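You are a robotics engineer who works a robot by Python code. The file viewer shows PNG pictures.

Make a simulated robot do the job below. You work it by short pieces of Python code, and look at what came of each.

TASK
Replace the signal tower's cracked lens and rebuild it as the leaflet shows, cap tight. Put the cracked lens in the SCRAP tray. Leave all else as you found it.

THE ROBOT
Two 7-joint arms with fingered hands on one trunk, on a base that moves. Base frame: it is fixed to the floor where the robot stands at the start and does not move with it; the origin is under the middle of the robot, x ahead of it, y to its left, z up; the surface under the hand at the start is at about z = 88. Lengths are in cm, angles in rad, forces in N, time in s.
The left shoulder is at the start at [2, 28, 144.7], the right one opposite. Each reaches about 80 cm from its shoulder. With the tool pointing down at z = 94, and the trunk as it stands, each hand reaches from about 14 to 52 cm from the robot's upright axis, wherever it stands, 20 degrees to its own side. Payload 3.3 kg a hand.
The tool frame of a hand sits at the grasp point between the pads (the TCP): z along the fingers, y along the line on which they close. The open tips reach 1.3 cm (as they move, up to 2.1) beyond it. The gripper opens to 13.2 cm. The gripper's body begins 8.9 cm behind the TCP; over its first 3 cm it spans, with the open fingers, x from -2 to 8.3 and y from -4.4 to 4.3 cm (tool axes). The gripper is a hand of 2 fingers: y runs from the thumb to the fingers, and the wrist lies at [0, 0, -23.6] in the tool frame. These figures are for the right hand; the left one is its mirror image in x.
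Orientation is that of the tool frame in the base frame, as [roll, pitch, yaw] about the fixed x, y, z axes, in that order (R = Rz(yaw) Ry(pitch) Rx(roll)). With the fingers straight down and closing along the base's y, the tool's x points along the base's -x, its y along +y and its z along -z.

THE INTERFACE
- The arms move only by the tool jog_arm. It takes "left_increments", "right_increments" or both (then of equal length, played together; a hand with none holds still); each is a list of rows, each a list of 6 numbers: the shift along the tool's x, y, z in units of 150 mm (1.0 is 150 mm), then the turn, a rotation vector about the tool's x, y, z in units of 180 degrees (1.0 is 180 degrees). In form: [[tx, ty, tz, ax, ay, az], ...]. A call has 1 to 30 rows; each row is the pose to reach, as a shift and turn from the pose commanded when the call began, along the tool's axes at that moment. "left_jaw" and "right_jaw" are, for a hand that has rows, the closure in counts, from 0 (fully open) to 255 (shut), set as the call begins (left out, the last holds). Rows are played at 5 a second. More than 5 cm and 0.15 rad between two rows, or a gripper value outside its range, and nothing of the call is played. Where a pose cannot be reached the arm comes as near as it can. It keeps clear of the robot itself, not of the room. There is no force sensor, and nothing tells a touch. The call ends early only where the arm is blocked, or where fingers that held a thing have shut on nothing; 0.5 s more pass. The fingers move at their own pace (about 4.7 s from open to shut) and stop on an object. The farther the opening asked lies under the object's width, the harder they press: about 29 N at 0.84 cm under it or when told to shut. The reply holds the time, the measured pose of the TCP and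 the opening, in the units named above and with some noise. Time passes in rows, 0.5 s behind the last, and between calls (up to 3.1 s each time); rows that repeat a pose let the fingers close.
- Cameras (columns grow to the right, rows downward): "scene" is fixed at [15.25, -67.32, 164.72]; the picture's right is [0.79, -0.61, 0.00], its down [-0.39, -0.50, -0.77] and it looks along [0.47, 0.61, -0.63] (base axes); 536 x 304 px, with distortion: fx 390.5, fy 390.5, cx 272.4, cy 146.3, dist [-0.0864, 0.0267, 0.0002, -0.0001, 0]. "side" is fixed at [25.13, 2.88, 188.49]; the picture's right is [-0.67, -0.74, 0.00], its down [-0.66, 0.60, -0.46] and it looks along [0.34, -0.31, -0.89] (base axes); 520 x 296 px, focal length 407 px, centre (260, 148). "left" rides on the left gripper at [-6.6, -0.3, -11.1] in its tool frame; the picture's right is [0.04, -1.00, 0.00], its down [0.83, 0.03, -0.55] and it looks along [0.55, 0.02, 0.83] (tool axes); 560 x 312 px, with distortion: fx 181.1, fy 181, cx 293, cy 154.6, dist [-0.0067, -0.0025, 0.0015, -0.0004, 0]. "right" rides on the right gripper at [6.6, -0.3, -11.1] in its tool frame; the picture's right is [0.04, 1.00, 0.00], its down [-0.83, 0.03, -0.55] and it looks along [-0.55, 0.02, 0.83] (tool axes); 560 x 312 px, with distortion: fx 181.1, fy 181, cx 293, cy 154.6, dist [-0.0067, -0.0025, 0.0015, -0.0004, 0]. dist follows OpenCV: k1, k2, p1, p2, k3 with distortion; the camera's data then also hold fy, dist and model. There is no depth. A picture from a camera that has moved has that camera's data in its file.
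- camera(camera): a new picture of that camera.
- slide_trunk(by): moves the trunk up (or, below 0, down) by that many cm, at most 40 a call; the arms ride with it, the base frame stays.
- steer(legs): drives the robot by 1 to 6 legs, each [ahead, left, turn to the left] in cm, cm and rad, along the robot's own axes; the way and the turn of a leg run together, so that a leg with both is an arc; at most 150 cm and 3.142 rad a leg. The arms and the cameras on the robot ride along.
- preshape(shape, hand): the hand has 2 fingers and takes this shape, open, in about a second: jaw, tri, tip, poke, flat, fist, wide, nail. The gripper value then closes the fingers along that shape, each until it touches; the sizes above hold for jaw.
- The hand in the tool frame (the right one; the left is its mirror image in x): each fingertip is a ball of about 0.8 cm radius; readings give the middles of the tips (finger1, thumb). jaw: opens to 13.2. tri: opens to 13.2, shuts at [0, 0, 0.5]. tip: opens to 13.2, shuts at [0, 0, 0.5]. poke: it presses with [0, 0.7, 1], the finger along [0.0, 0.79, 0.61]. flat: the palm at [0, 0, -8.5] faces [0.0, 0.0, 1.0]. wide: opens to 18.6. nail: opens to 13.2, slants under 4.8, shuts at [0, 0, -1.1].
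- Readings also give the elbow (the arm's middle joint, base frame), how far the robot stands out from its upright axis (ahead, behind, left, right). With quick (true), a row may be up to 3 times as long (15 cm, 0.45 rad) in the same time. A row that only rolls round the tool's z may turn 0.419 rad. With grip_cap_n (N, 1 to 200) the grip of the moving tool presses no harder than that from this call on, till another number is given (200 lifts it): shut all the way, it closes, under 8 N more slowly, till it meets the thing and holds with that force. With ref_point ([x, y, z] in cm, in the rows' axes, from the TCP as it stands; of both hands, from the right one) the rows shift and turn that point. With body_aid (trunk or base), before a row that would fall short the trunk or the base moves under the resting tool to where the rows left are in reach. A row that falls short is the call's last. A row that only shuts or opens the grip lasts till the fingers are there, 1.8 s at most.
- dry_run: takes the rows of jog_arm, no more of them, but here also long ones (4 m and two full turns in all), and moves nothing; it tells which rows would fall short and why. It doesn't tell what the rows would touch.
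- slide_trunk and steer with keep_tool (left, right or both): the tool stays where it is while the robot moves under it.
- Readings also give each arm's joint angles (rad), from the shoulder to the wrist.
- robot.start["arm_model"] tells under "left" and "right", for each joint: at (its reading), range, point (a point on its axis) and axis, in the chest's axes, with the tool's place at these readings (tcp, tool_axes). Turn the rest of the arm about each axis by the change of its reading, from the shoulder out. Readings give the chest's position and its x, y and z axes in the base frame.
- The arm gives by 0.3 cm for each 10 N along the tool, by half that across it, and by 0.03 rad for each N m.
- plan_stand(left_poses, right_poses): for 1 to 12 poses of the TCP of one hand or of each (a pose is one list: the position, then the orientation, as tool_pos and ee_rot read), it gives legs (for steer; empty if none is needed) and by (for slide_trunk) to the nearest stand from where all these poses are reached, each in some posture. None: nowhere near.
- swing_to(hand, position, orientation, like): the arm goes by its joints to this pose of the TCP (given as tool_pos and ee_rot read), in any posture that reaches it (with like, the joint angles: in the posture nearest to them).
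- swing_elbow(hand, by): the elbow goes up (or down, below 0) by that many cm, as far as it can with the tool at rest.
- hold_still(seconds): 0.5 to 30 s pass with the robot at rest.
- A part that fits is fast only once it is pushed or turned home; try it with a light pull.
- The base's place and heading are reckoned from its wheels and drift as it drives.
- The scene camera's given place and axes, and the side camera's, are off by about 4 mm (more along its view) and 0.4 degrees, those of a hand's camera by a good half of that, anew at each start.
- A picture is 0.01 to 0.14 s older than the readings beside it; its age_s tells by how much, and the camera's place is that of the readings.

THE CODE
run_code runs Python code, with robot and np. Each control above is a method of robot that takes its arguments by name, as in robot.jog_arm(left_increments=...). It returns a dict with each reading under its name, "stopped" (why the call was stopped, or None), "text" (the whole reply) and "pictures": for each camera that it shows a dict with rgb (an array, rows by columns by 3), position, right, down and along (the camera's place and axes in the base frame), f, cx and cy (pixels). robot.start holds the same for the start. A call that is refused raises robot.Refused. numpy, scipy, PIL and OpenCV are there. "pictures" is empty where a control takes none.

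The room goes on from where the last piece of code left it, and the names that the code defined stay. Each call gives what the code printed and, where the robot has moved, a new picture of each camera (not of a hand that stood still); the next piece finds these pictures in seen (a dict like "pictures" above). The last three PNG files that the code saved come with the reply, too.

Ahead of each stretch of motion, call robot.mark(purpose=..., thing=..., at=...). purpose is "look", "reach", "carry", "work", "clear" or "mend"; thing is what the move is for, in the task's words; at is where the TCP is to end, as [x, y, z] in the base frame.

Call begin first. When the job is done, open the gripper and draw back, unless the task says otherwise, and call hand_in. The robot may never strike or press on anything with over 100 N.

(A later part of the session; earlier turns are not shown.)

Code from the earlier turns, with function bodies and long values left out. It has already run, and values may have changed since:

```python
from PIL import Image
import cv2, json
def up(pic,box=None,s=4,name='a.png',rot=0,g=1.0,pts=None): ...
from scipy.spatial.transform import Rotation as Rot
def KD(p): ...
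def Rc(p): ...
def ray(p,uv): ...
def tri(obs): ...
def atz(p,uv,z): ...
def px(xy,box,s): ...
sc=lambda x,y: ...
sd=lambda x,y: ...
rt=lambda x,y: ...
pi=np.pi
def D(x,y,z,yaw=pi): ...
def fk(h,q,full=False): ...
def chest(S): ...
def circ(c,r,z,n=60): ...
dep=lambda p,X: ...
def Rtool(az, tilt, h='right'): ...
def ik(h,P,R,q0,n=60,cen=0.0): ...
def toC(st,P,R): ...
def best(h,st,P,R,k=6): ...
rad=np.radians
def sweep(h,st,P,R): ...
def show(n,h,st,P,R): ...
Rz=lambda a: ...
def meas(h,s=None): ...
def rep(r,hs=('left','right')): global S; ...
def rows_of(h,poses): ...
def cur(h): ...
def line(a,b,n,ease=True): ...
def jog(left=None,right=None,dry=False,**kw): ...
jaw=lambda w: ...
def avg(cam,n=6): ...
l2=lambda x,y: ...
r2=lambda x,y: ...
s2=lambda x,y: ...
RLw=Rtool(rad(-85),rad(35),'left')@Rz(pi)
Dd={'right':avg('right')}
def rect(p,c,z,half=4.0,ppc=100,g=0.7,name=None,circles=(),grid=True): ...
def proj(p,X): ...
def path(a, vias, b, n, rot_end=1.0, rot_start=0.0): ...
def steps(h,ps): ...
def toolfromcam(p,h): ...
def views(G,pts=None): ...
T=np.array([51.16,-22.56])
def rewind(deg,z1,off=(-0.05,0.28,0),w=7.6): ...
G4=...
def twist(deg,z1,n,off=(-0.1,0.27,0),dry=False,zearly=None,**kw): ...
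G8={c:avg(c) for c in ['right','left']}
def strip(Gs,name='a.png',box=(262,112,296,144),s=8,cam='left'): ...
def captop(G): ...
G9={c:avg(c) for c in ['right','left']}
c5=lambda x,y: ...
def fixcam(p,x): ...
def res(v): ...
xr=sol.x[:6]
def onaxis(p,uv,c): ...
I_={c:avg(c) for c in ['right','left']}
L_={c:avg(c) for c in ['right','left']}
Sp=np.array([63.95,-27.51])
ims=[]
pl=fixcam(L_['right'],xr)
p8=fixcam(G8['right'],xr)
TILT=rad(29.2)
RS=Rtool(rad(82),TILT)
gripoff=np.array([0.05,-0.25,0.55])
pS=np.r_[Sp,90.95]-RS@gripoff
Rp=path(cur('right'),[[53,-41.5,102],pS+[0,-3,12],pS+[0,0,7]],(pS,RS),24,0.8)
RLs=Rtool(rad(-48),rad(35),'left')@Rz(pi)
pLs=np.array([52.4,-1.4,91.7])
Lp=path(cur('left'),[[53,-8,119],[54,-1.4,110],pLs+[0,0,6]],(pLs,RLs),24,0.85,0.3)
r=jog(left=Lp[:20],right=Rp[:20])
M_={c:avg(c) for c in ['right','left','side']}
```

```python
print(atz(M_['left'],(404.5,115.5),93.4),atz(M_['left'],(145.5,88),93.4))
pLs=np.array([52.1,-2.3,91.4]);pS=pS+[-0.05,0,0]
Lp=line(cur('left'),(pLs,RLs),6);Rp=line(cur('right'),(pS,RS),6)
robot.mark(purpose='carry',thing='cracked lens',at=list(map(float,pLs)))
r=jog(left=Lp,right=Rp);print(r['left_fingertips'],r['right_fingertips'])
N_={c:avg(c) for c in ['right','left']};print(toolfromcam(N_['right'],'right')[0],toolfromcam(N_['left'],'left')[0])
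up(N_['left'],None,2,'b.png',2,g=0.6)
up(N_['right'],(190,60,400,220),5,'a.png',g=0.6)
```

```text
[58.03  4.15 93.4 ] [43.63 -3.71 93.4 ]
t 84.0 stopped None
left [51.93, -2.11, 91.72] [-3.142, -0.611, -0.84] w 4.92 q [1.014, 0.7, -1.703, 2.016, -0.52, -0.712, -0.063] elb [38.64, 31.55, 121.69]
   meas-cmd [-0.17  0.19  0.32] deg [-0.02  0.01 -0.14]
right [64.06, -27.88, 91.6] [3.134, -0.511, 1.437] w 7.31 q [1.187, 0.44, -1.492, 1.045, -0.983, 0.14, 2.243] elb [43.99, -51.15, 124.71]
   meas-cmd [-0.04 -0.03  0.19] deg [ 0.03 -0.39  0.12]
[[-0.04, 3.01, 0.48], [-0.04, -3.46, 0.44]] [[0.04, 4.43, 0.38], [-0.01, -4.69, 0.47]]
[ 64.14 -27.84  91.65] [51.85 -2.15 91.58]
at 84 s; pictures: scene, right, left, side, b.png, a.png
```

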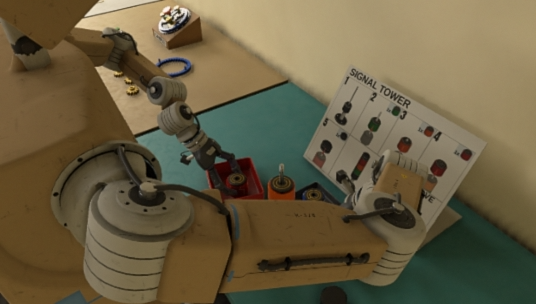

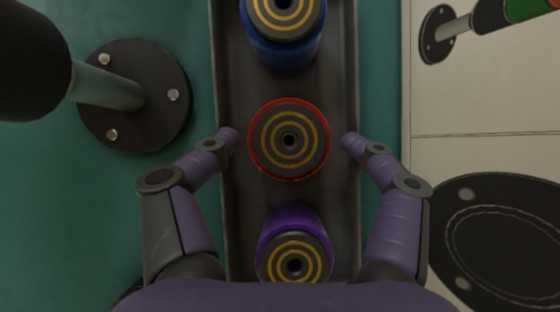

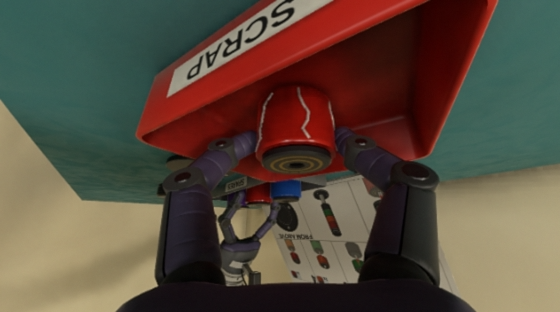

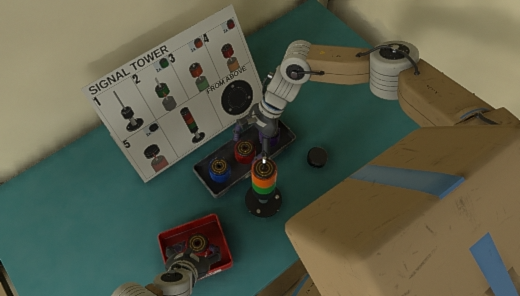

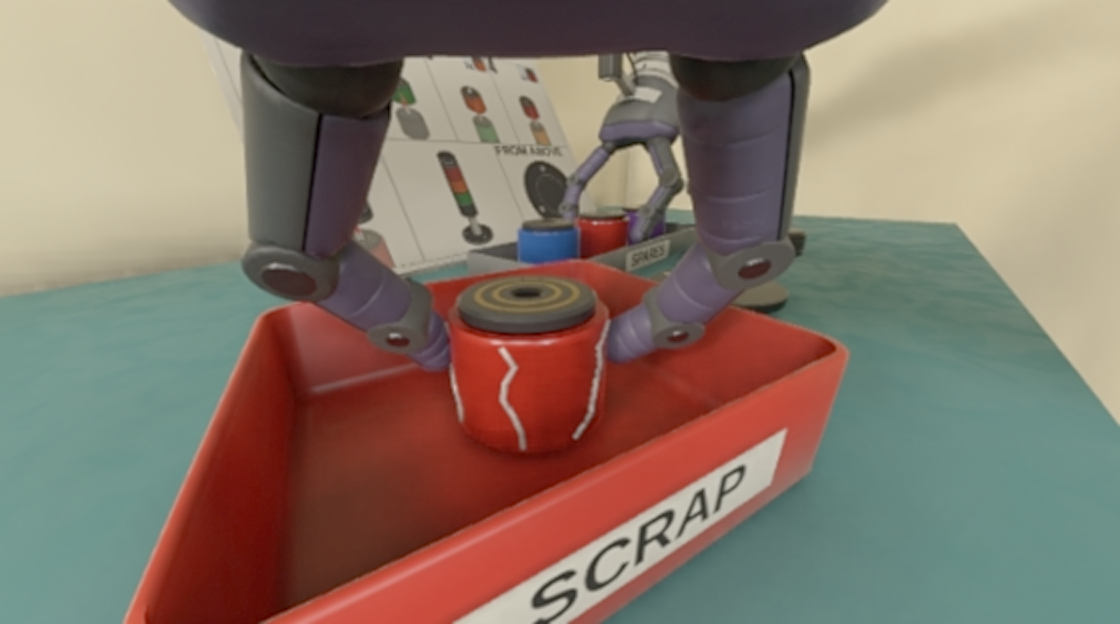

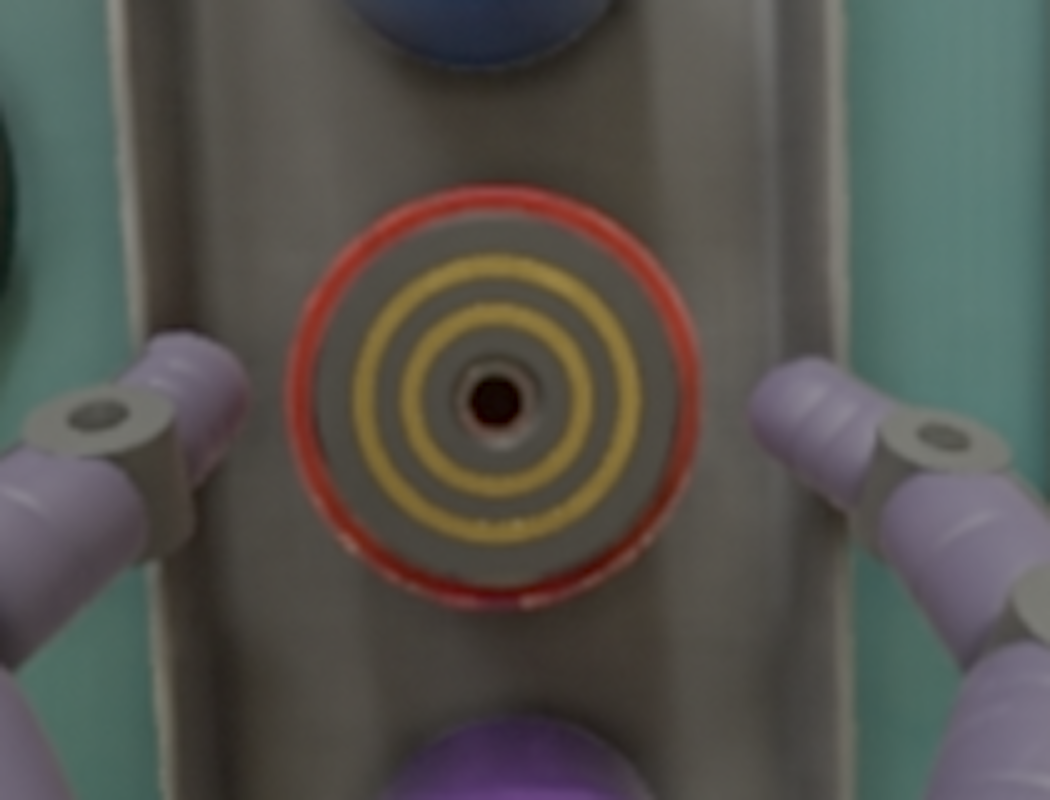

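```python
pS=pS+[0,0,0.1]
robot.mark(purpose='reach',thing='spare red lens',at=list(map(float,pS)))
r=jog(left=[(pLs+[0,0,z],RLs) for z in (0.1,0.15,0.2,0.4,0.9,1.6)],right=[(pS,RS)]*6,left_jaw=jaw(6.9),right_jaw=255,grip_cap_n=22);print(r['left_fingertips'],r['right_fingertips'])
O_={c:avg(c) for c in ['right','left']};print(toolfromcam(O_['right'],'right')[0],toolfromcam(O_['left'],'left')[0])
up(O_['left'],None,2,'b.png',2,g=0.6)
up(O_['right'],(190,60,400,220),5,'a.png',g=0.6)
```

```text
t 85.7 stopped None
left [51.91, -2.18, 93.01] [-3.139, -0.611, -0.837] w 6.96 q [1.047, 0.71, -1.686, 2.063, -0.59, -0.723, 0.005] elb [38.87, 31.58, 122.41]
   meas-cmd [-0.19  0.12  0.01] deg [ 0.08 -0.1   0.13]
right [64.06, -27.71, 91.45] [3.139, -0.51, 1.436] w 4.92 q [1.187, 0.438, -1.492, 1.044, -0.986, 0.141, 2.244] elb [44.08, -50.41, 124.45]
   meas-cmd [-0.04  0.14 -0.06] deg [ 0.   -0.13  0.2 ]
[[0.0, 4.25, 0.57], [-0.01, -4.32, 0.5]] [[-0.05, 3.18, 0.54], [-0.03, -3.24, 0.47]]
[ 64.17 -27.8   91.48] [51.76 -2.14 93.07]
at 86 s; pictures: scene, right, left, side, b.png, a.png
```

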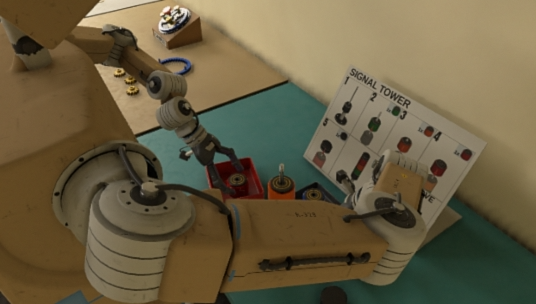

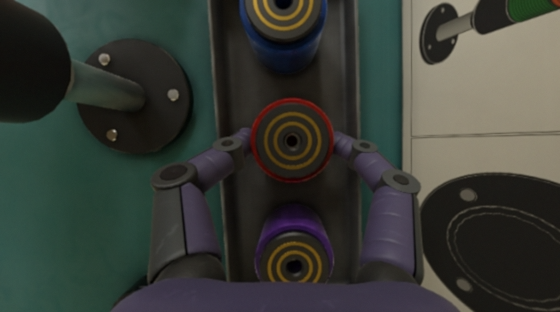

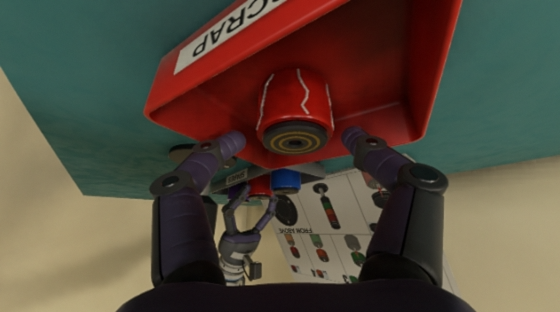

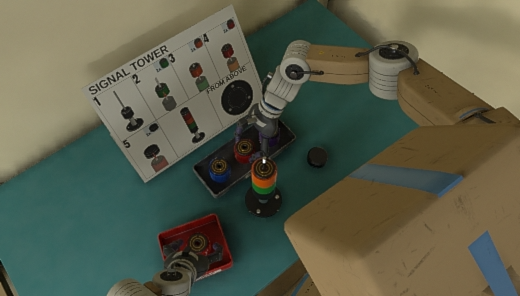

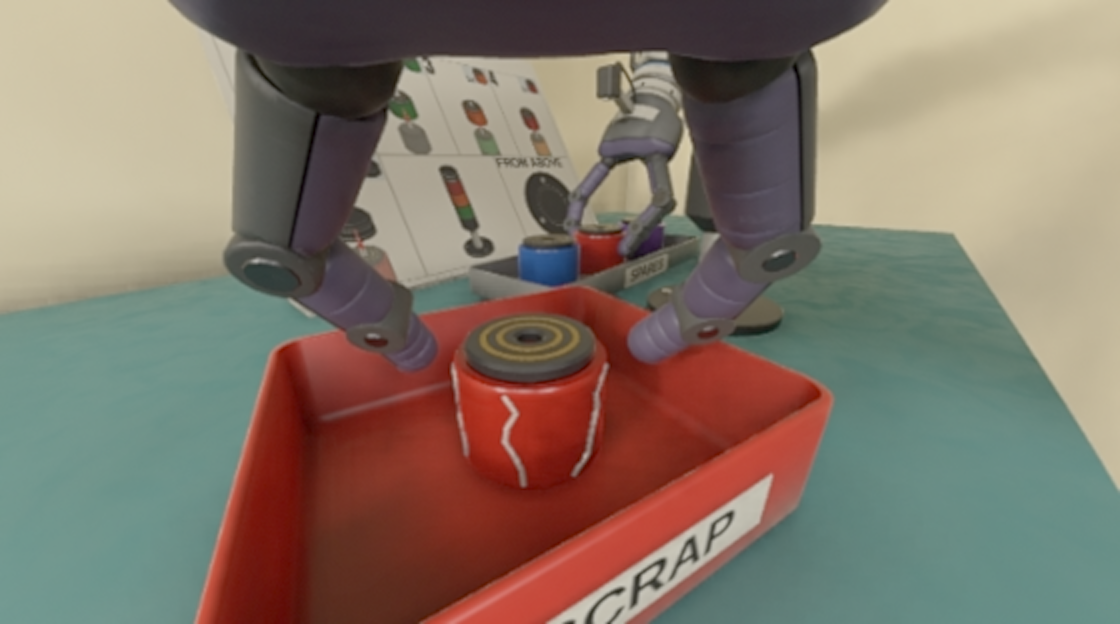

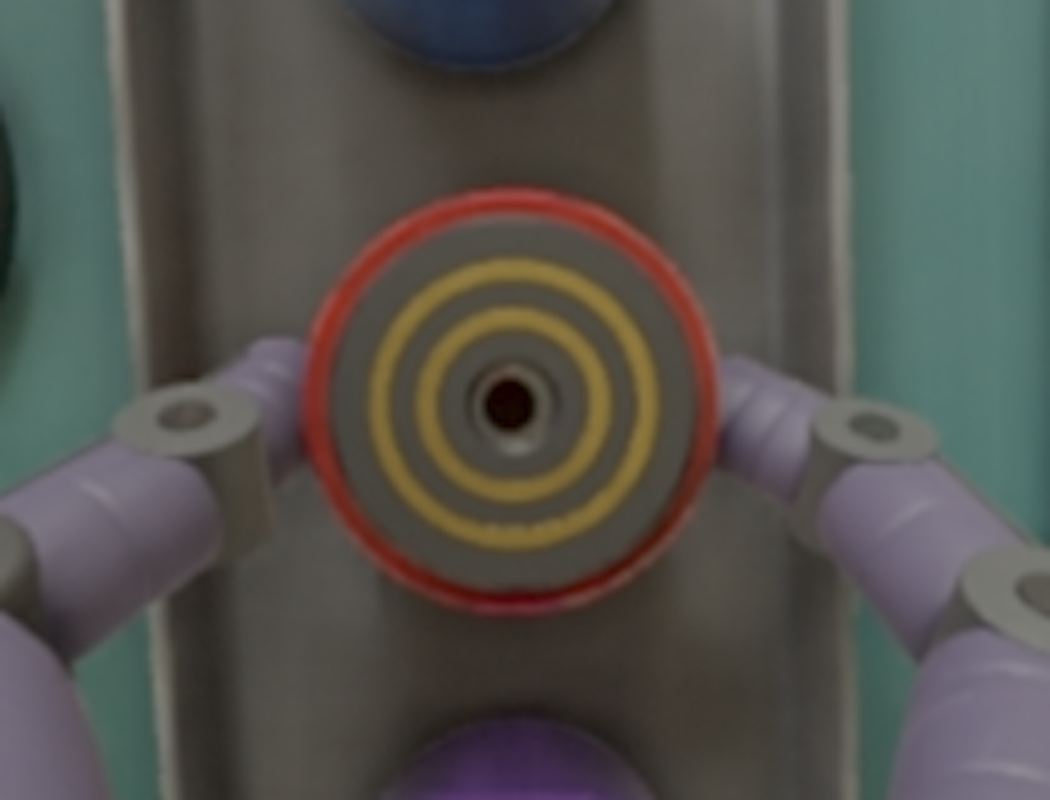

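```python
RT=Rtool(rad(120),TILT);gripoff=np.array([0.0,-0.05,0.55])
pT=np.r_[T,0]-RT@gripoff;pT[2]=117.4;print(pT)
Rp=path(cur('right'),[pS+[0,0,12],[65,-28,121],[58,-25,122],pT+[0,0,2]],(pT,RT),22,0.95,0.2)
Lp=path(cur('left'),[[52.1,-2.3,104]],([53,-1.5,116],RLw),22,1.0,0.2)
print(steps('left',Lp),steps('right',Rp))
for p_,R_ in Rp: print(p_,'d %.1f thumb %.1f'%(np.linalg.norm(p_[:2]-T),np.linalg.norm((p_+R_@[0,-5,-1])[:2]-T)))
jog(left=Lp+[Lp[-1]],right=Rp+[(pT-[0,0,7],RT)],dry=True)
```

```text
[ 51.34 -22.77 117.4 ]
(np.float64(1.3098660200602392), 0.045788667030861784) (np.float64(2.93071027614087), 0.05016127847705219)
[ 64.11 -27.85  93.08] d 14.0 thumb 9.4
[ 64.12 -27.85  95.07] d 14.0 thumb 9.4
[ 64.12 -27.84  97.43] d 14.0 thumb 9.4
[ 64.08 -27.81 100.09] d 13.9 thumb 9.4
[ 63.97 -27.75 102.94] d 13.8 thumb 9.2
[ 63.75 -27.63 105.86] d 13.6 thumb 9.1
[ 63.38 -27.46 108.72] d 13.2 thumb 8.8
[ 62.83 -27.21 111.38] d 12.6 thumb 8.3
[ 62.09 -26.89 113.75] d 11.8 thumb 7.7
[ 61.17 -26.5  115.73] d 10.8 thumb 7.0
[ 60.08 -26.05 117.29] d 9.6 thumb 6.1
[ 58.88 -25.57 118.42] d 8.3 thumb 5.2
[ 57.6  -25.07 119.14] d 6.9 thumb 4.4
[ 56.33 -24.58 119.49] d 5.6 thumb 3.9
[ 55.12 -24.13 119.55] d 4.3 thumb 3.7
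[ 54.03 -23.72 119.4 ] d 3.1 thumb 3.8
[ 53.11 -23.39 119.11] d 2.1 thumb 4.1
[ 52.39 -23.13 118.74] d 1.4 thumb 4.4
[ 51.87 -22.95 118.35] d 0.8 thumb 4.7
[ 51.54 -22.84 117.98] d 0.5 thumb 4.9
[ 51.38 -22.78 117.66] d 0.3 thumb 5.0
[ 51.34 -22.77 117.4 ] d 0.3 thumb 5.0
every row is in reach
left fingertips at the last pose, as now bent (base frame): [[48.5, -2.1, 115.7], [57.1, -1.3, 115.7]]
right fingertips at the last pose, as now bent (base frame): [[54.0, -20.9, 110.0], [48.4, -24.2, 110.1]]
at 86 s; pictures: scene, side
```

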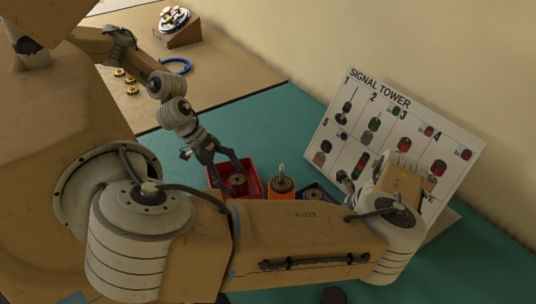

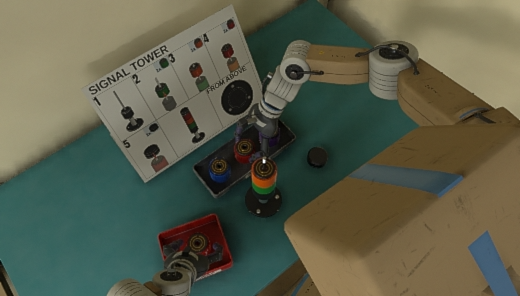

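```python
robot.mark(purpose='carry',thing='spare red lens',at=list(map(float,pT)))
r=jog(left=Lp,right=Rp);print(r['right_fingertips'])
Q_={c:avg(c) for c in ['right','left','scene']};print(toolfromcam(Q_['right'],'right')[0],fixcam(Q_['right'],xr)['position'])
up(Q_['left'],(230,110,330,230),8,'b.png',2,g=0.6)
up(Q_['right'],(240,90,345,195),9,'a.png',g=0.6)
up(Q_['scene'],(250,120,315,200),12,'c.png',g=0.6)
```

```text
t 91.0 stopped None
left [52.73, -1.38, 116.07] [-3.138, -0.612, -1.487] w 6.96 q [1.681, 0.787, -1.424, 2.059, -1.112, 0.26, -0.086] elb [40.84, 33.76, 137.41]
   meas-cmd [-0.27  0.12  0.07] deg [-0.05 -0.17 -0.08]
right [51.37, -22.59, 117.46] [3.142, -0.512, 2.092] w 4.92 q [1.876, 0.483, -1.625, 1.688, -1.237, 0.649, 2.416] elb [44.0, -52.03, 142.87]
   meas-cmd [0.03 0.18 0.06] deg [ 0.11  0.09 -0.13]
[[-0.05, 3.18, 0.54], [0.0, -3.24, 0.38]]
[ 51.34 -22.69 117.58] [ 51.06 -22.54 130.44]
at 91 s; pictures: scene, right, left, side, b.png, a.png, c.png
```

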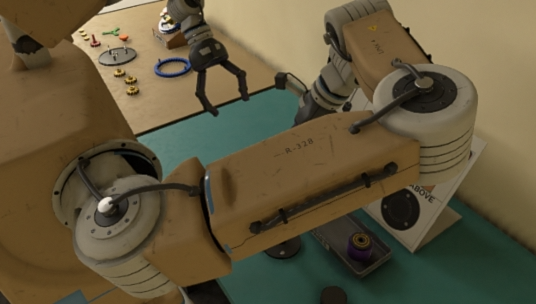

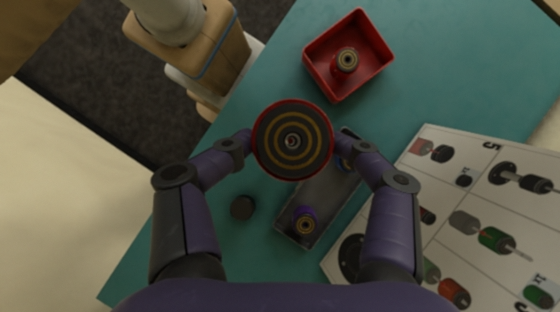

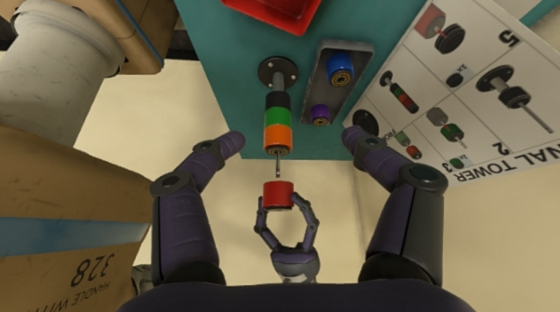

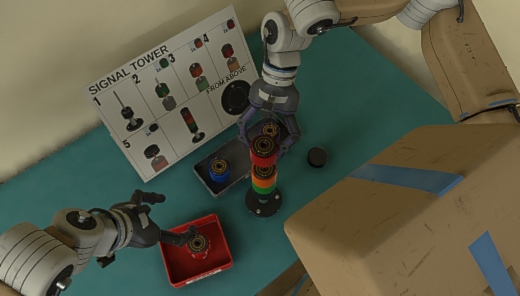

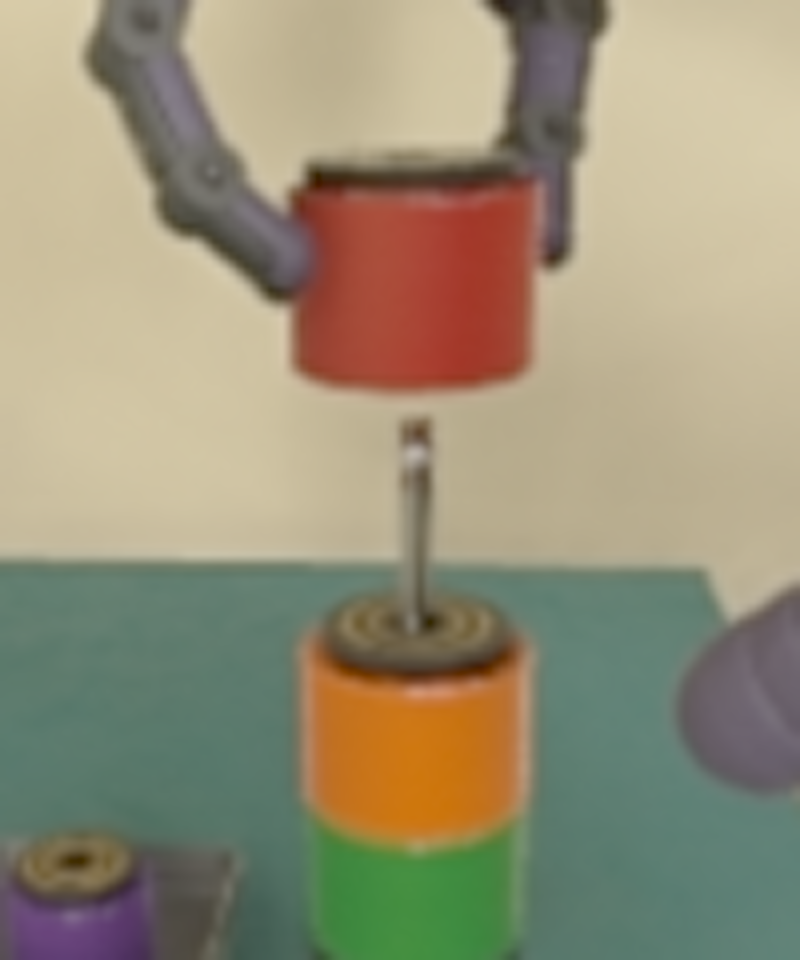

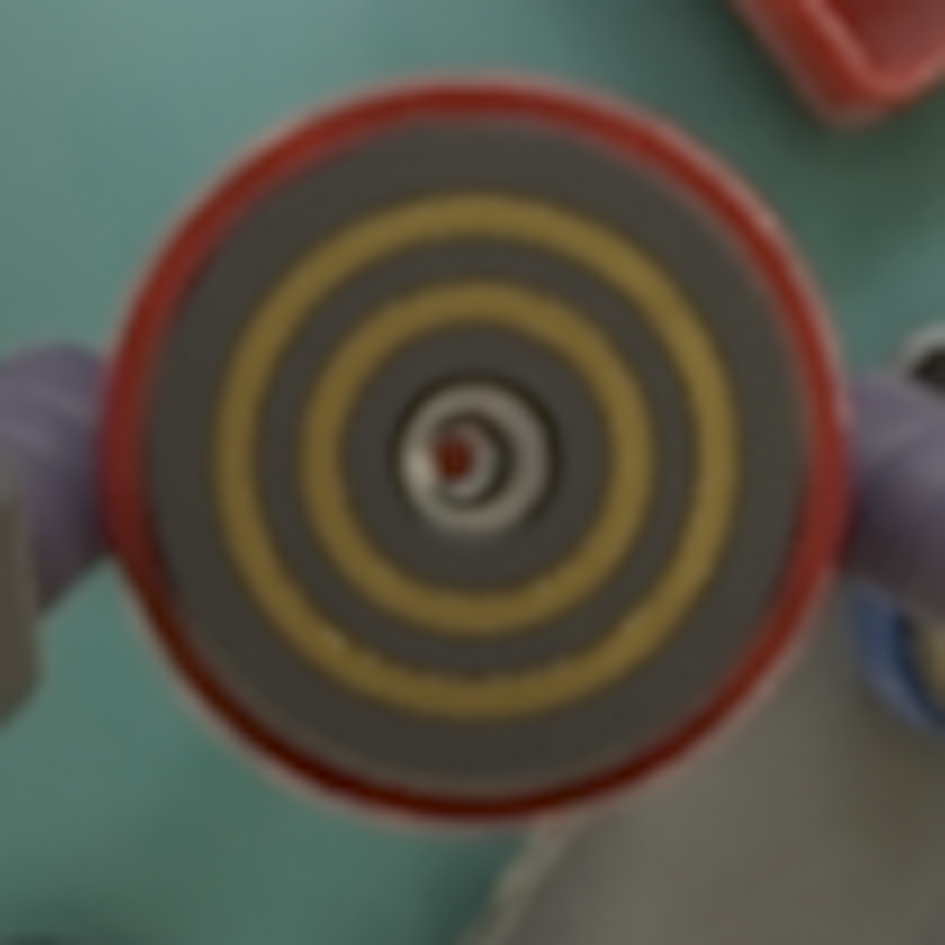

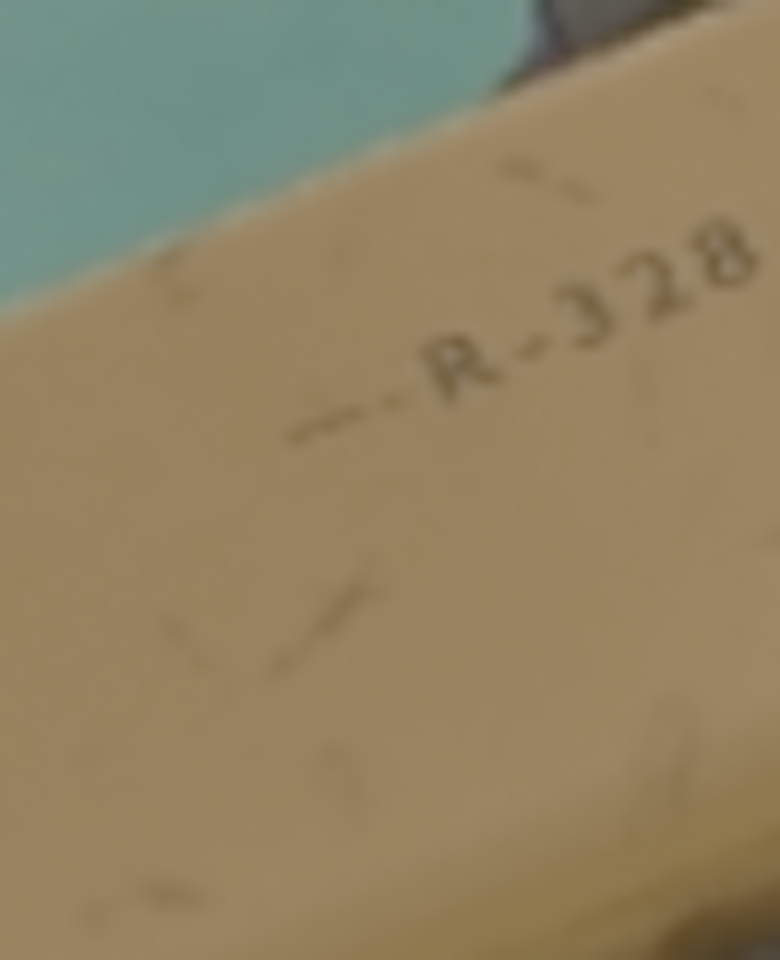

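```python
pT2=pT+RT@np.array([-0.02,-0.14,0]);
Rp=[(np.r_[pT2[:2],z],RT) for z in (117.1,116.7,116.3,115.9,115.4,114.8,114.1,113.4,112.7,112.0,111.5,111.1,110.8,110.55,110.35)]
robot.mark(purpose='carry',thing='spare red lens',at=list(map(float,Rp[-1][0])))
r=jog(right=Rp);print(r['right_fingertips'])
U_={c:avg(c) for c in ['right','left']};print(toolfromcam(U_['right'],'right')[0],fixcam(U_['right'],xr)['position'])
def pair(Gs,box,s,name,cam='left'):
    Image.fromarray(np.hstack([np.rot90((255*(np.clip(cv2.resize(G[cam]['rgb'][box[1]:box[3],box[0]:box[2]].astype(np.float32),None,fx=s,fy=s,interpolation=cv2.INTER_CUBIC),0,255)/255)**0.6).astype(np.uint8),2 if cam=='left' else 0) for G in Gs])).save(name)
pair([I_,U_],(252,110,304,190),11,'b.png')
up(U_['right'],(240,90,345,195),9,'a.png',g=0.6)
```

```text
t 94.3 stopped None
right [51.2, -22.75, 110.62] [3.14, -0.512, 2.092] w 4.88 q [1.742, 0.499, -1.7, 1.716, -1.133, 0.515, 2.381] elb [44.73, -52.6, 138.65]
   meas-cmd [-0.02  0.1   0.27] deg [ 0.16 -0.   -0.18]
[[-0.05, 3.18, 0.54], [0.0, -3.24, 0.38]]
[ 51.11 -22.8  110.69] [ 50.8  -22.68 123.55]
at 94 s; pictures: scene, right, side, b.png, a.png
```

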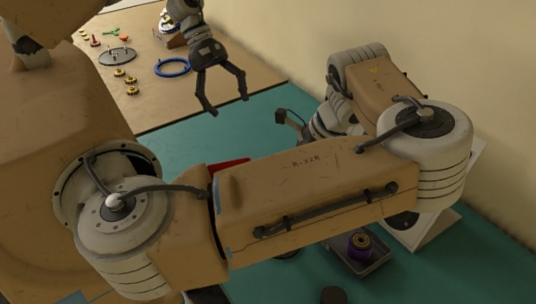

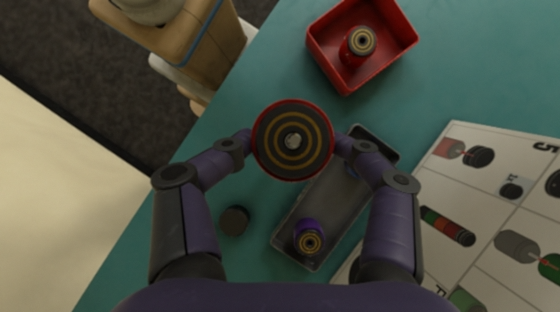

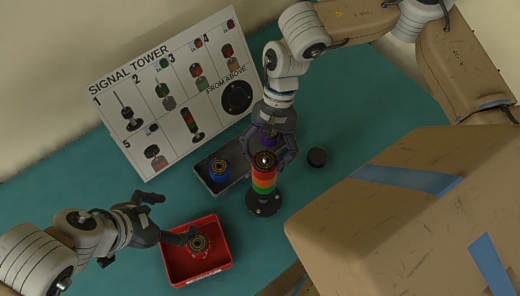

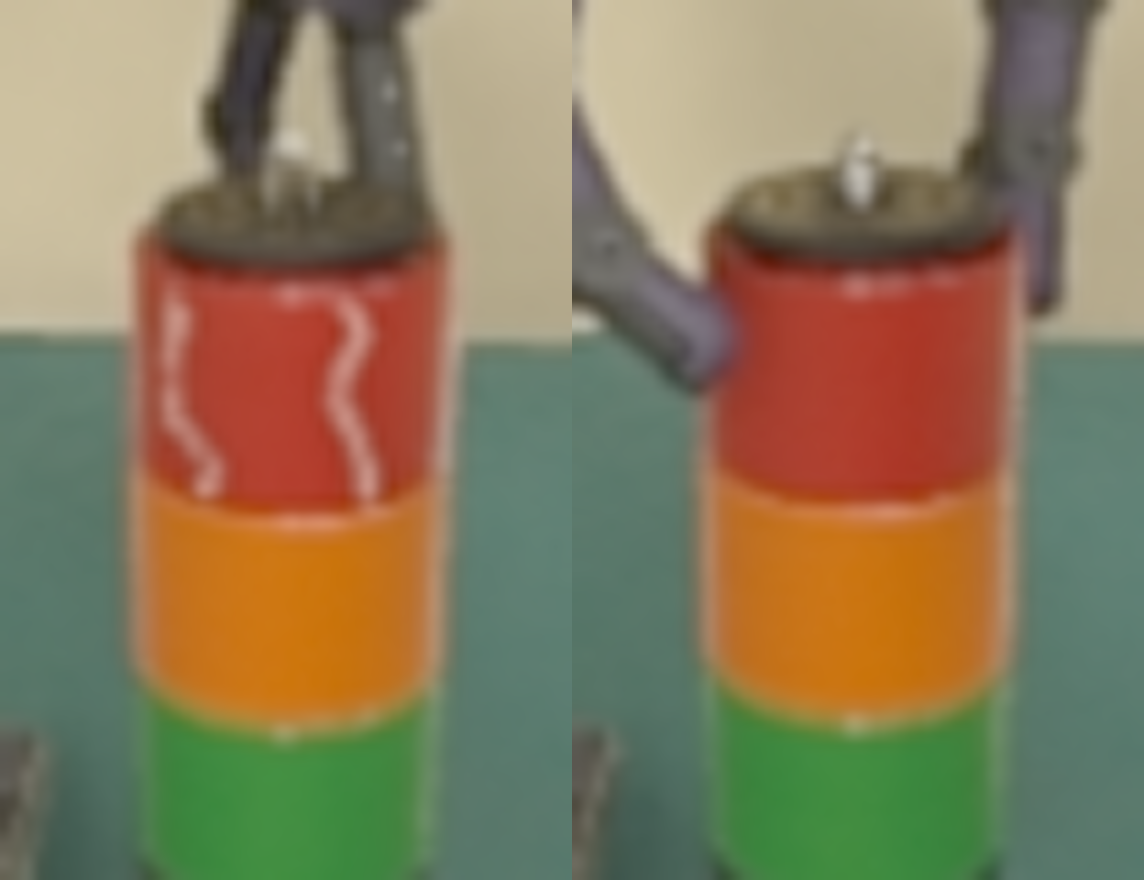

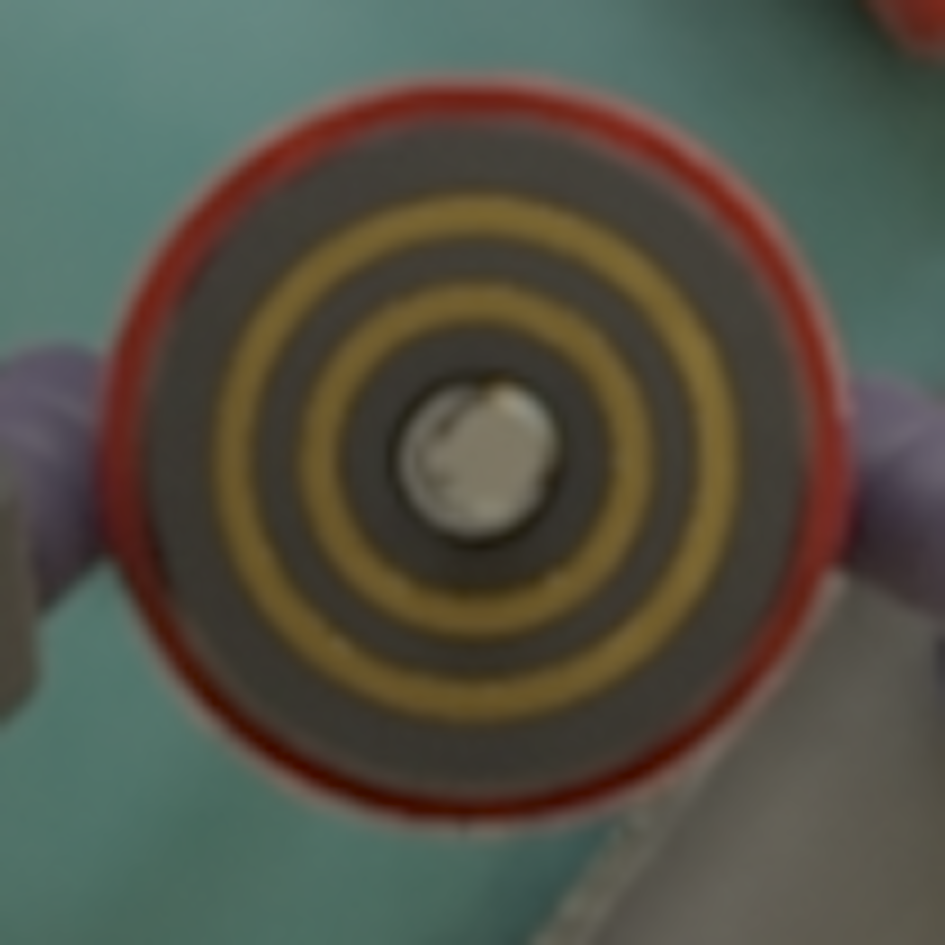

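```python
Rpick=Rtool(rad(280),0);pC=np.r_[50.06,-41.24,89.65]-Rpick@np.array([0.1,-0.15,0])
p0=np.r_[pT2[:2],110.65];bk=np.array([0.5,-0.866,0])
Rp=[(p0-[0,0,0.1],RT),(p0,RT),(p0+[0,0,0.1],RT),(p0+[0,0,0.3]+0.2*bk,RT)]
Rp+=path(Rp[-1],[p0+9*bk+[0,0,4],[51,-42,110],pC+[0,0,8]],(pC,Rpick),26,0.99,0.02)
print(steps('right',Rp))
# even out the turning
rv=Rot.from_matrix(RT.T@Rpick).as_rotvec();us=np.clip((np.arange(30)-4.5)/22,0,1)
Rp=[(p_,RT@Rot.from_rotvec(rv*u).as_matrix()) for (p_,_),u in zip(Rp,us)];print(steps('right',Rp))
def clr(p_,R_,w=4.7):
    out=[]
    for v,r_ in [((0,w,.5),.8),((0,-w,.5),.8),((0,w+1.4,-4),1.2),((0,-w-1.4,-4),1.2),((7.5,0,-11.5),2.5),((0,0,-12),5),((0,0,-23.6),7)]:
        x=p_+R_@np.array(v);dh=max(np.linalg.norm(x[:2]-T)-2.8,0);dz=max(x[2]-112.1,0);out.append(np.hypot(dh,dz)-r_)
    return np.array(out)
for p_,R_ in Rp[3::2]: print(p_,clr(p_,R_),'tilt %.0f'%np.degrees(np.arccos(-R_[2,2])))
jog(right=Rp,dry=True)
```

```text
(np.float64(1.699761273231342), 0.13880800990698314)
(np.float64(1.699761273231342), 0.12745039286198745)
[ 51.32 -23.03 110.95] [ 1.02  1.2   3.17  3.31 10.05  4.97 14.52] tilt 29
[ 52.03 -24.5  111.53] [ 1.14  1.76  3.97  4.42 10.63  6.18 15.77] tilt 29
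[ 52.66 -26.53 111.97] [ 0.91  3.88  4.4   6.59 11.04  7.56 17.12] tilt 28
[ 53.01 -29.   112.01] [ 0.83  6.81  4.4   9.36 11.6   8.83 18.18] tilt 27
[ 53.01 -31.69 111.44] [ 1.68  9.92  4.11 12.19 12.5   9.76 18.66] tilt 25
[ 52.7  -34.34 110.15] [ 3.6  12.77  4.01 14.74 13.72 10.26 18.4 ] tilt 22
[ 52.17 -36.71 108.12] [ 6.09 15.02  5.02 16.73 15.16 10.37 17.38] tilt 20
[ 51.54 -38.59 105.47] [ 8.65 16.5   7.31 17.89 16.67 10.26 15.73] tilt 17
[ 50.95 -39.9  102.4 ] [10.99 17.15  9.77 18.19 18.13 10.18 13.72] tilt 14
[ 50.48 -40.68  99.19] [12.96 17.06 12.04 17.72 19.47 10.36 11.71] tilt 10
[ 50.16 -41.05  96.1 ] [14.57 16.4  14.05 16.68 20.32 10.51 10.11] tilt 6
[ 49.98 -41.16  93.38] [15.87 15.38 15.8  15.31 20.67 10.67  9.25] tilt 3
code49:15: RuntimeWarning: invalid value encountered in arccos
  for p_,R_ in Rp[3::2]: print(p_,clr(p_,R_),'tilt %.0f'%np.degrees(np.arccos(-R_[2,2])))
[ 49.91 -41.17  91.2 ] [16.7  14.52 16.97 14.19 20.7  10.86  9.08] tilt nan
[ 49.89 -41.17  89.65] [16.7  14.51 16.97 14.18 20.69 10.85  8.89] tilt nan
every row is in reach
right fingertips at the last pose, as now bent (base frame): [[46.7, -41.7, 89.2], [53.0, -40.6, 89.3]]
at 94 s; pictures: scene, side
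```

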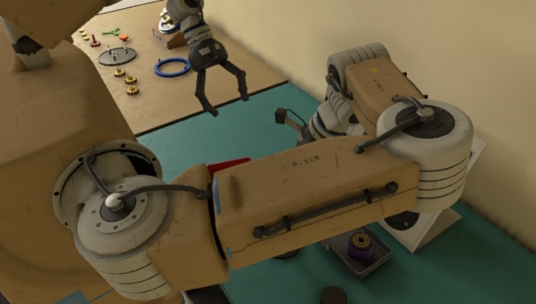

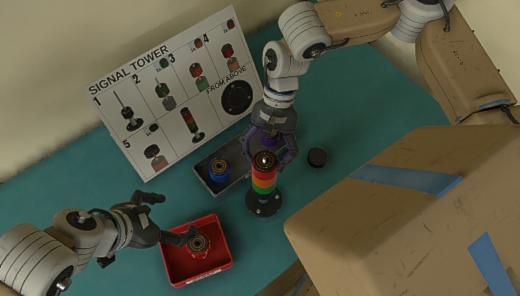

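```python
Rp[-1]=(pC+[0,0,0.25],Rpick)
robot.mark(purpose='reach',thing='cap',at=list(map(float,pC)))
r=jog(right=Rp,right_jaw=jaw(8.0));print(r['right_fingertips'])
V_={c:avg(c) for c in ['right','left']};tp,tR=toolfromcam(V_['right'],'right');print(tp)
rect(fixcam(V_['right'],xr),(tp+tR@np.array([0.1,-0.15,0]))[:2],90.5,4.5,90,0.6,'a.png',(2.3,2.7));
pair([I_,V_],(252,110,304,190),11,'b.png')
```

```text
t 100.8 stopped None
right [49.68, -41.19, 89.9] [3.141, 0.001, -1.397] w 7.84 q [1.546, 0.628, -2.187, 1.834, -0.956, -0.178, -0.59] elb [43.3, -56.26, 132.41]
   meas-cmd [-0.21 -0.02  0.  ] deg [ 0.05  0.04 -0.04]
[[0.08, 4.83, 0.51], [0.04, -4.89, 0.4]]
[ 49.84 -41.19  90.01]
at 101 s; pictures: scene, right, side, a.png, b.png
```

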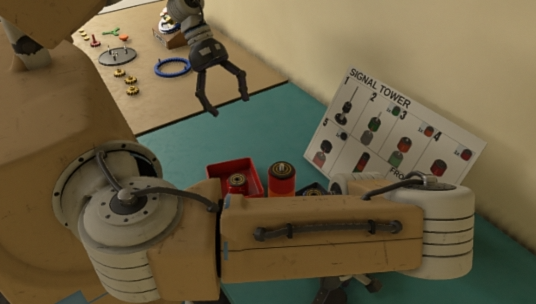

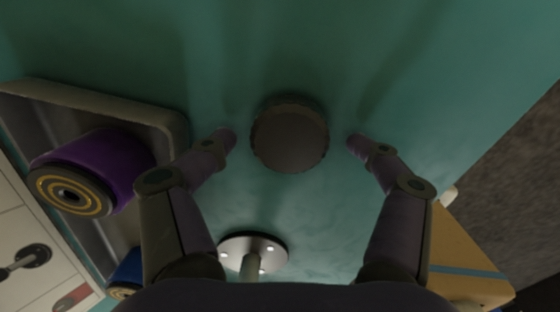

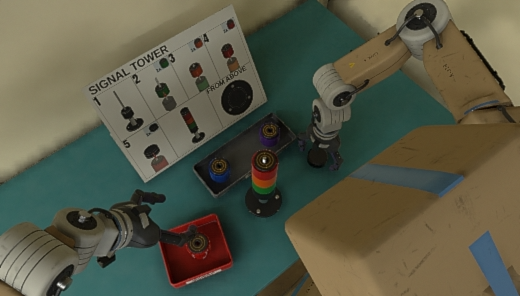

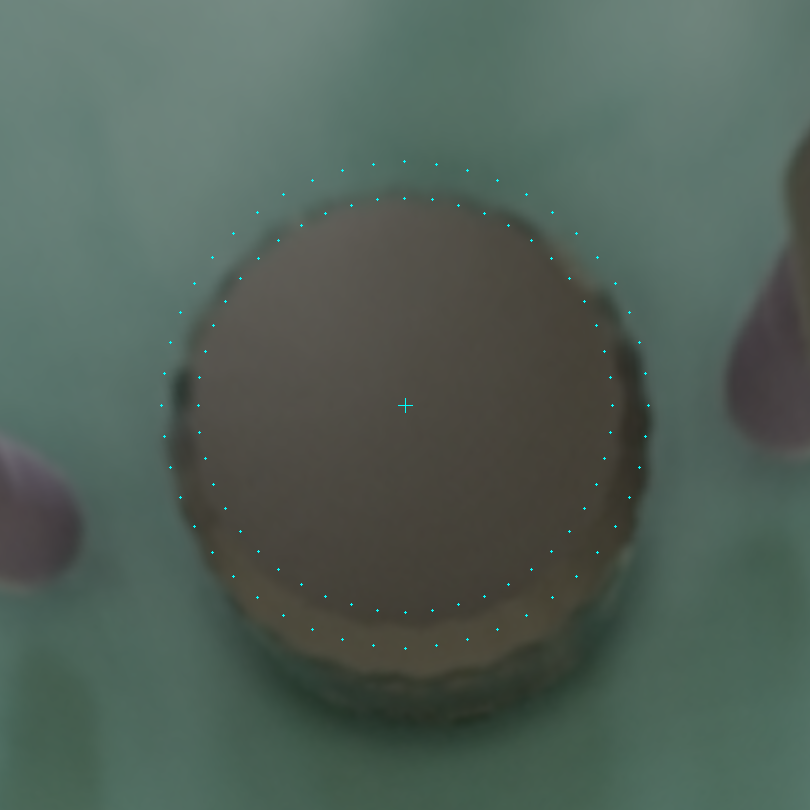

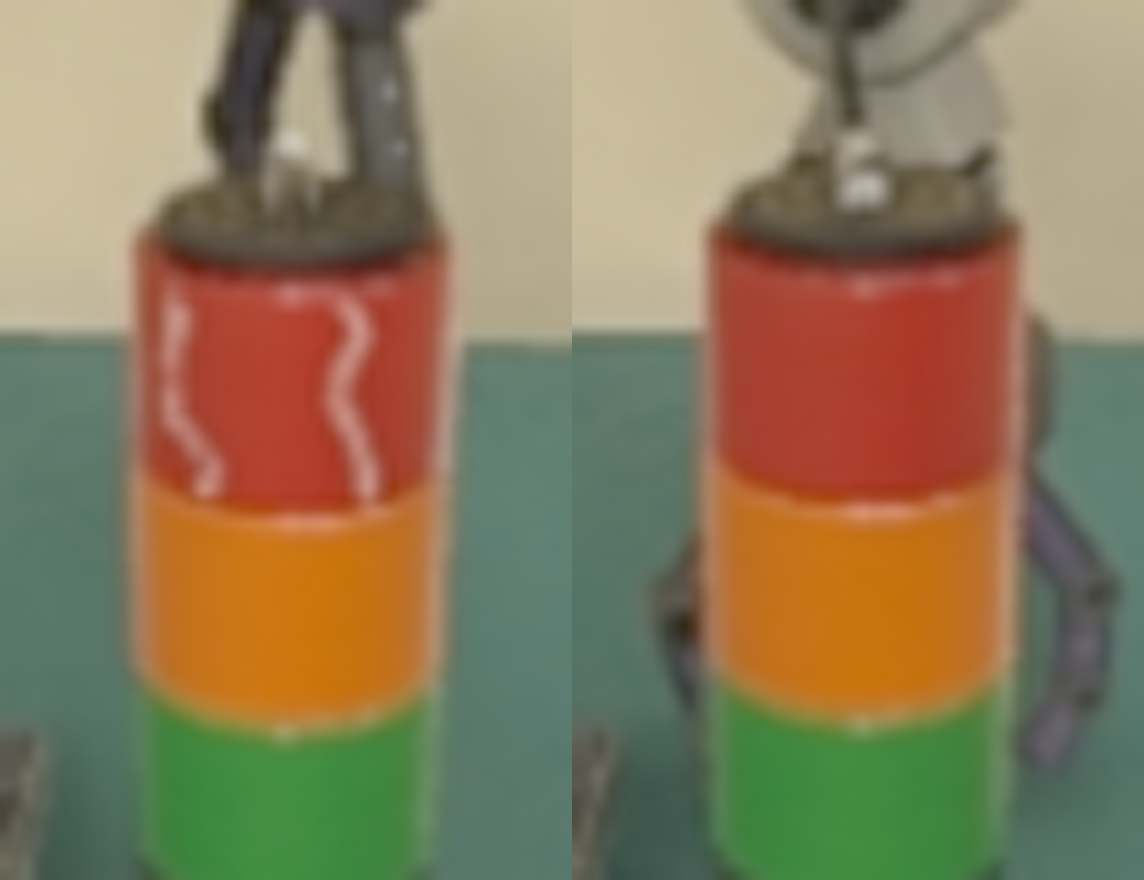

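```python
pC=pC+[0,-0.03,-0.03]
robot.mark(purpose='reach',thing='cap',at=list(map(float,pC)))
r=jog(right=[(pC,Rpick)]*7,right_jaw=255,grip_cap_n=200);print(r['right_fingertips'])
W_={c:avg(c) for c in ['right']};tp,tR=toolfromcam(W_['right'],'right');print(tp)
pair([G4,G9,W_],(240,90,340,190),4.5,'a.png','right')
def intool(G):
    p=fixcam(G['right'],xr);tp,tR=toolfromcam(G['right'],'right');F_=Rtool(0,0)@tR.T;q=dict(p)
    q['position']=F_@(p['position']-tp)
    for k in ('right','down','along'):q[k]=F_@p[k]
    return q
Image.fromarray(np.hstack([rect(intool(g),(0.1,0.25),0.9,3.4,65,0.6,None,(2.35,)) for g in (G4,G9,W_)])).save('b.png')
```

```text
t 102.5 stopped None
right [49.86, -41.22, 89.55] [3.141, 0.001, -1.397] w 4.95 q [1.508, 0.637, -2.149, 1.812, -0.976, -0.192, -0.614] elb [43.38, -56.38, 131.72]
   meas-cmd [-0.03 -0.02 -0.07] deg [ 0.05  0.04 -0.04]
[[0.03, 3.37, 0.37], [-0.02, -3.2, 0.36]]
[ 49.75 -41.27  89.62]
at 103 s; pictures: scene, right, side, a.png, b.png
```

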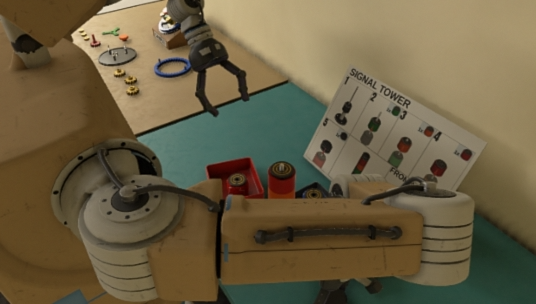

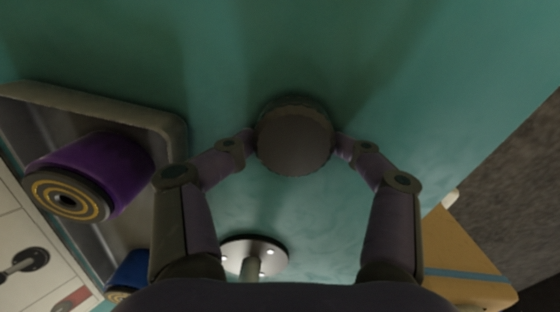

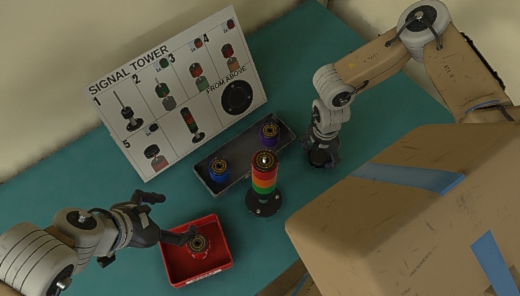

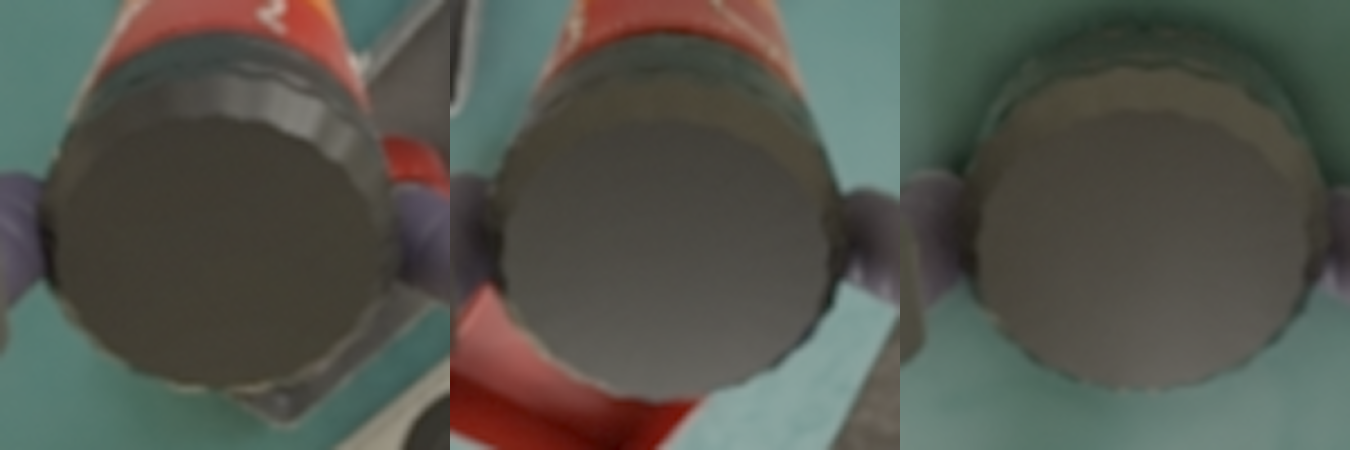

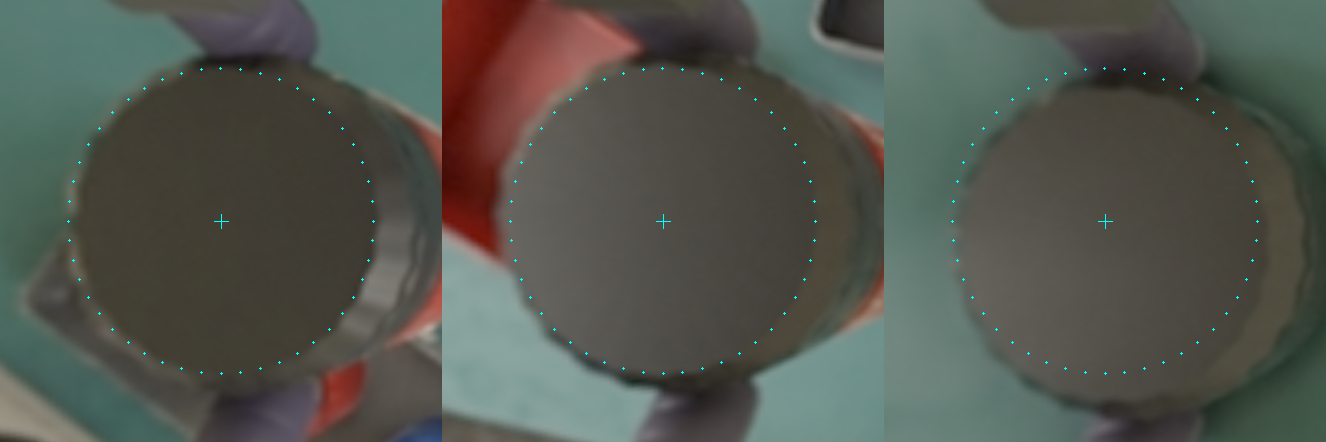

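```python
print(atz(fixcam(Q_['right'],xr),px((455,460),(240,90),9),113.1),atz(fixcam(U_['right'],xr),px((492,455),(240,90),9),113.1))
Ron=Rtool(rad(85),0);offc=np.array([-0.24,-0.09,0]);T=np.array([51.08,-22.58])
pO=np.r_[T,115.2]+Ron@offc
Rp=path(cur('right'),[pC+[0,0,12],[50,-43,122],[51,-26,121],pO+[0,0,2]],(pO,Ron),26)
us=np.clip((np.arange(26)-0.5)/22,0,1);Rp=[(p_,Rz(rad(165)*u)@Rpick) for (p_,_),u in zip(Rp,us)];print(steps('right',Rp))
for p_,R_ in Rp[1::2]: print(p_,clr(p_,R_,3.3))
jog(right=Rp+[(pO-[0,0,2],Ron)],dry=True)
```

```text
[ 51.14 -22.51 113.1 ] [ 51.06 -22.49 113.1 ]
(np.float64(2.67563545832882), 0.13089969389957498)
[ 49.9  -41.22  92.59] [16.31 14.37 16.57 13.84 20.63 10.87  9.39]
[ 49.92 -41.18  96.79] [16.99 13.5  17.52 12.61 20.   10.84 10.88]
[ 49.96 -40.82 101.84] [17.22 12.41 17.96 11.16 18.74 10.57 13.43]
[ 50.06 -39.79 107.08] [16.61 10.8  17.5   9.26 17.55 11.03 16.53]
[ 50.2  -37.87 111.76] [14.95  8.53 16.31  7.59 16.77 12.11 19.41]
[ 50.38 -35.14 115.29] [12.55  6.22 14.97  7.61 16.23 13.07 21.52]
[ 50.57 -31.93 117.41] [10.08  5.14 13.31  8.38 15.85 13.51 22.64]
[ 50.73 -28.77 118.2 ] [ 7.67  4.89 11.49  8.91 15.53 13.41 22.89]
[ 50.86 -26.13 118.01] [ 5.63  4.61  9.8   8.73 15.11 12.92 22.52]
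[ 50.93 -24.31 117.29] [ 4.14  3.89  8.43  8.1  14.49 12.19 21.79]
[ 50.96 -23.3  116.43] [ 3.09  3.06  7.38  7.34 13.83 11.33 20.93]
[ 50.97 -22.89 115.7 ] [ 2.33  2.36  6.62  6.66 13.23 10.6  20.2 ]
[ 50.97 -22.81 115.2 ] [ 1.83  1.87  6.13  6.18 12.77 10.1  19.7 ]
every row is in reach
right fingertips at the last pose, as now bent (base frame): [[54.2, -23.1, 112.8], [47.9, -22.5, 112.8]]
at 103 s; pictures: scene, side
```

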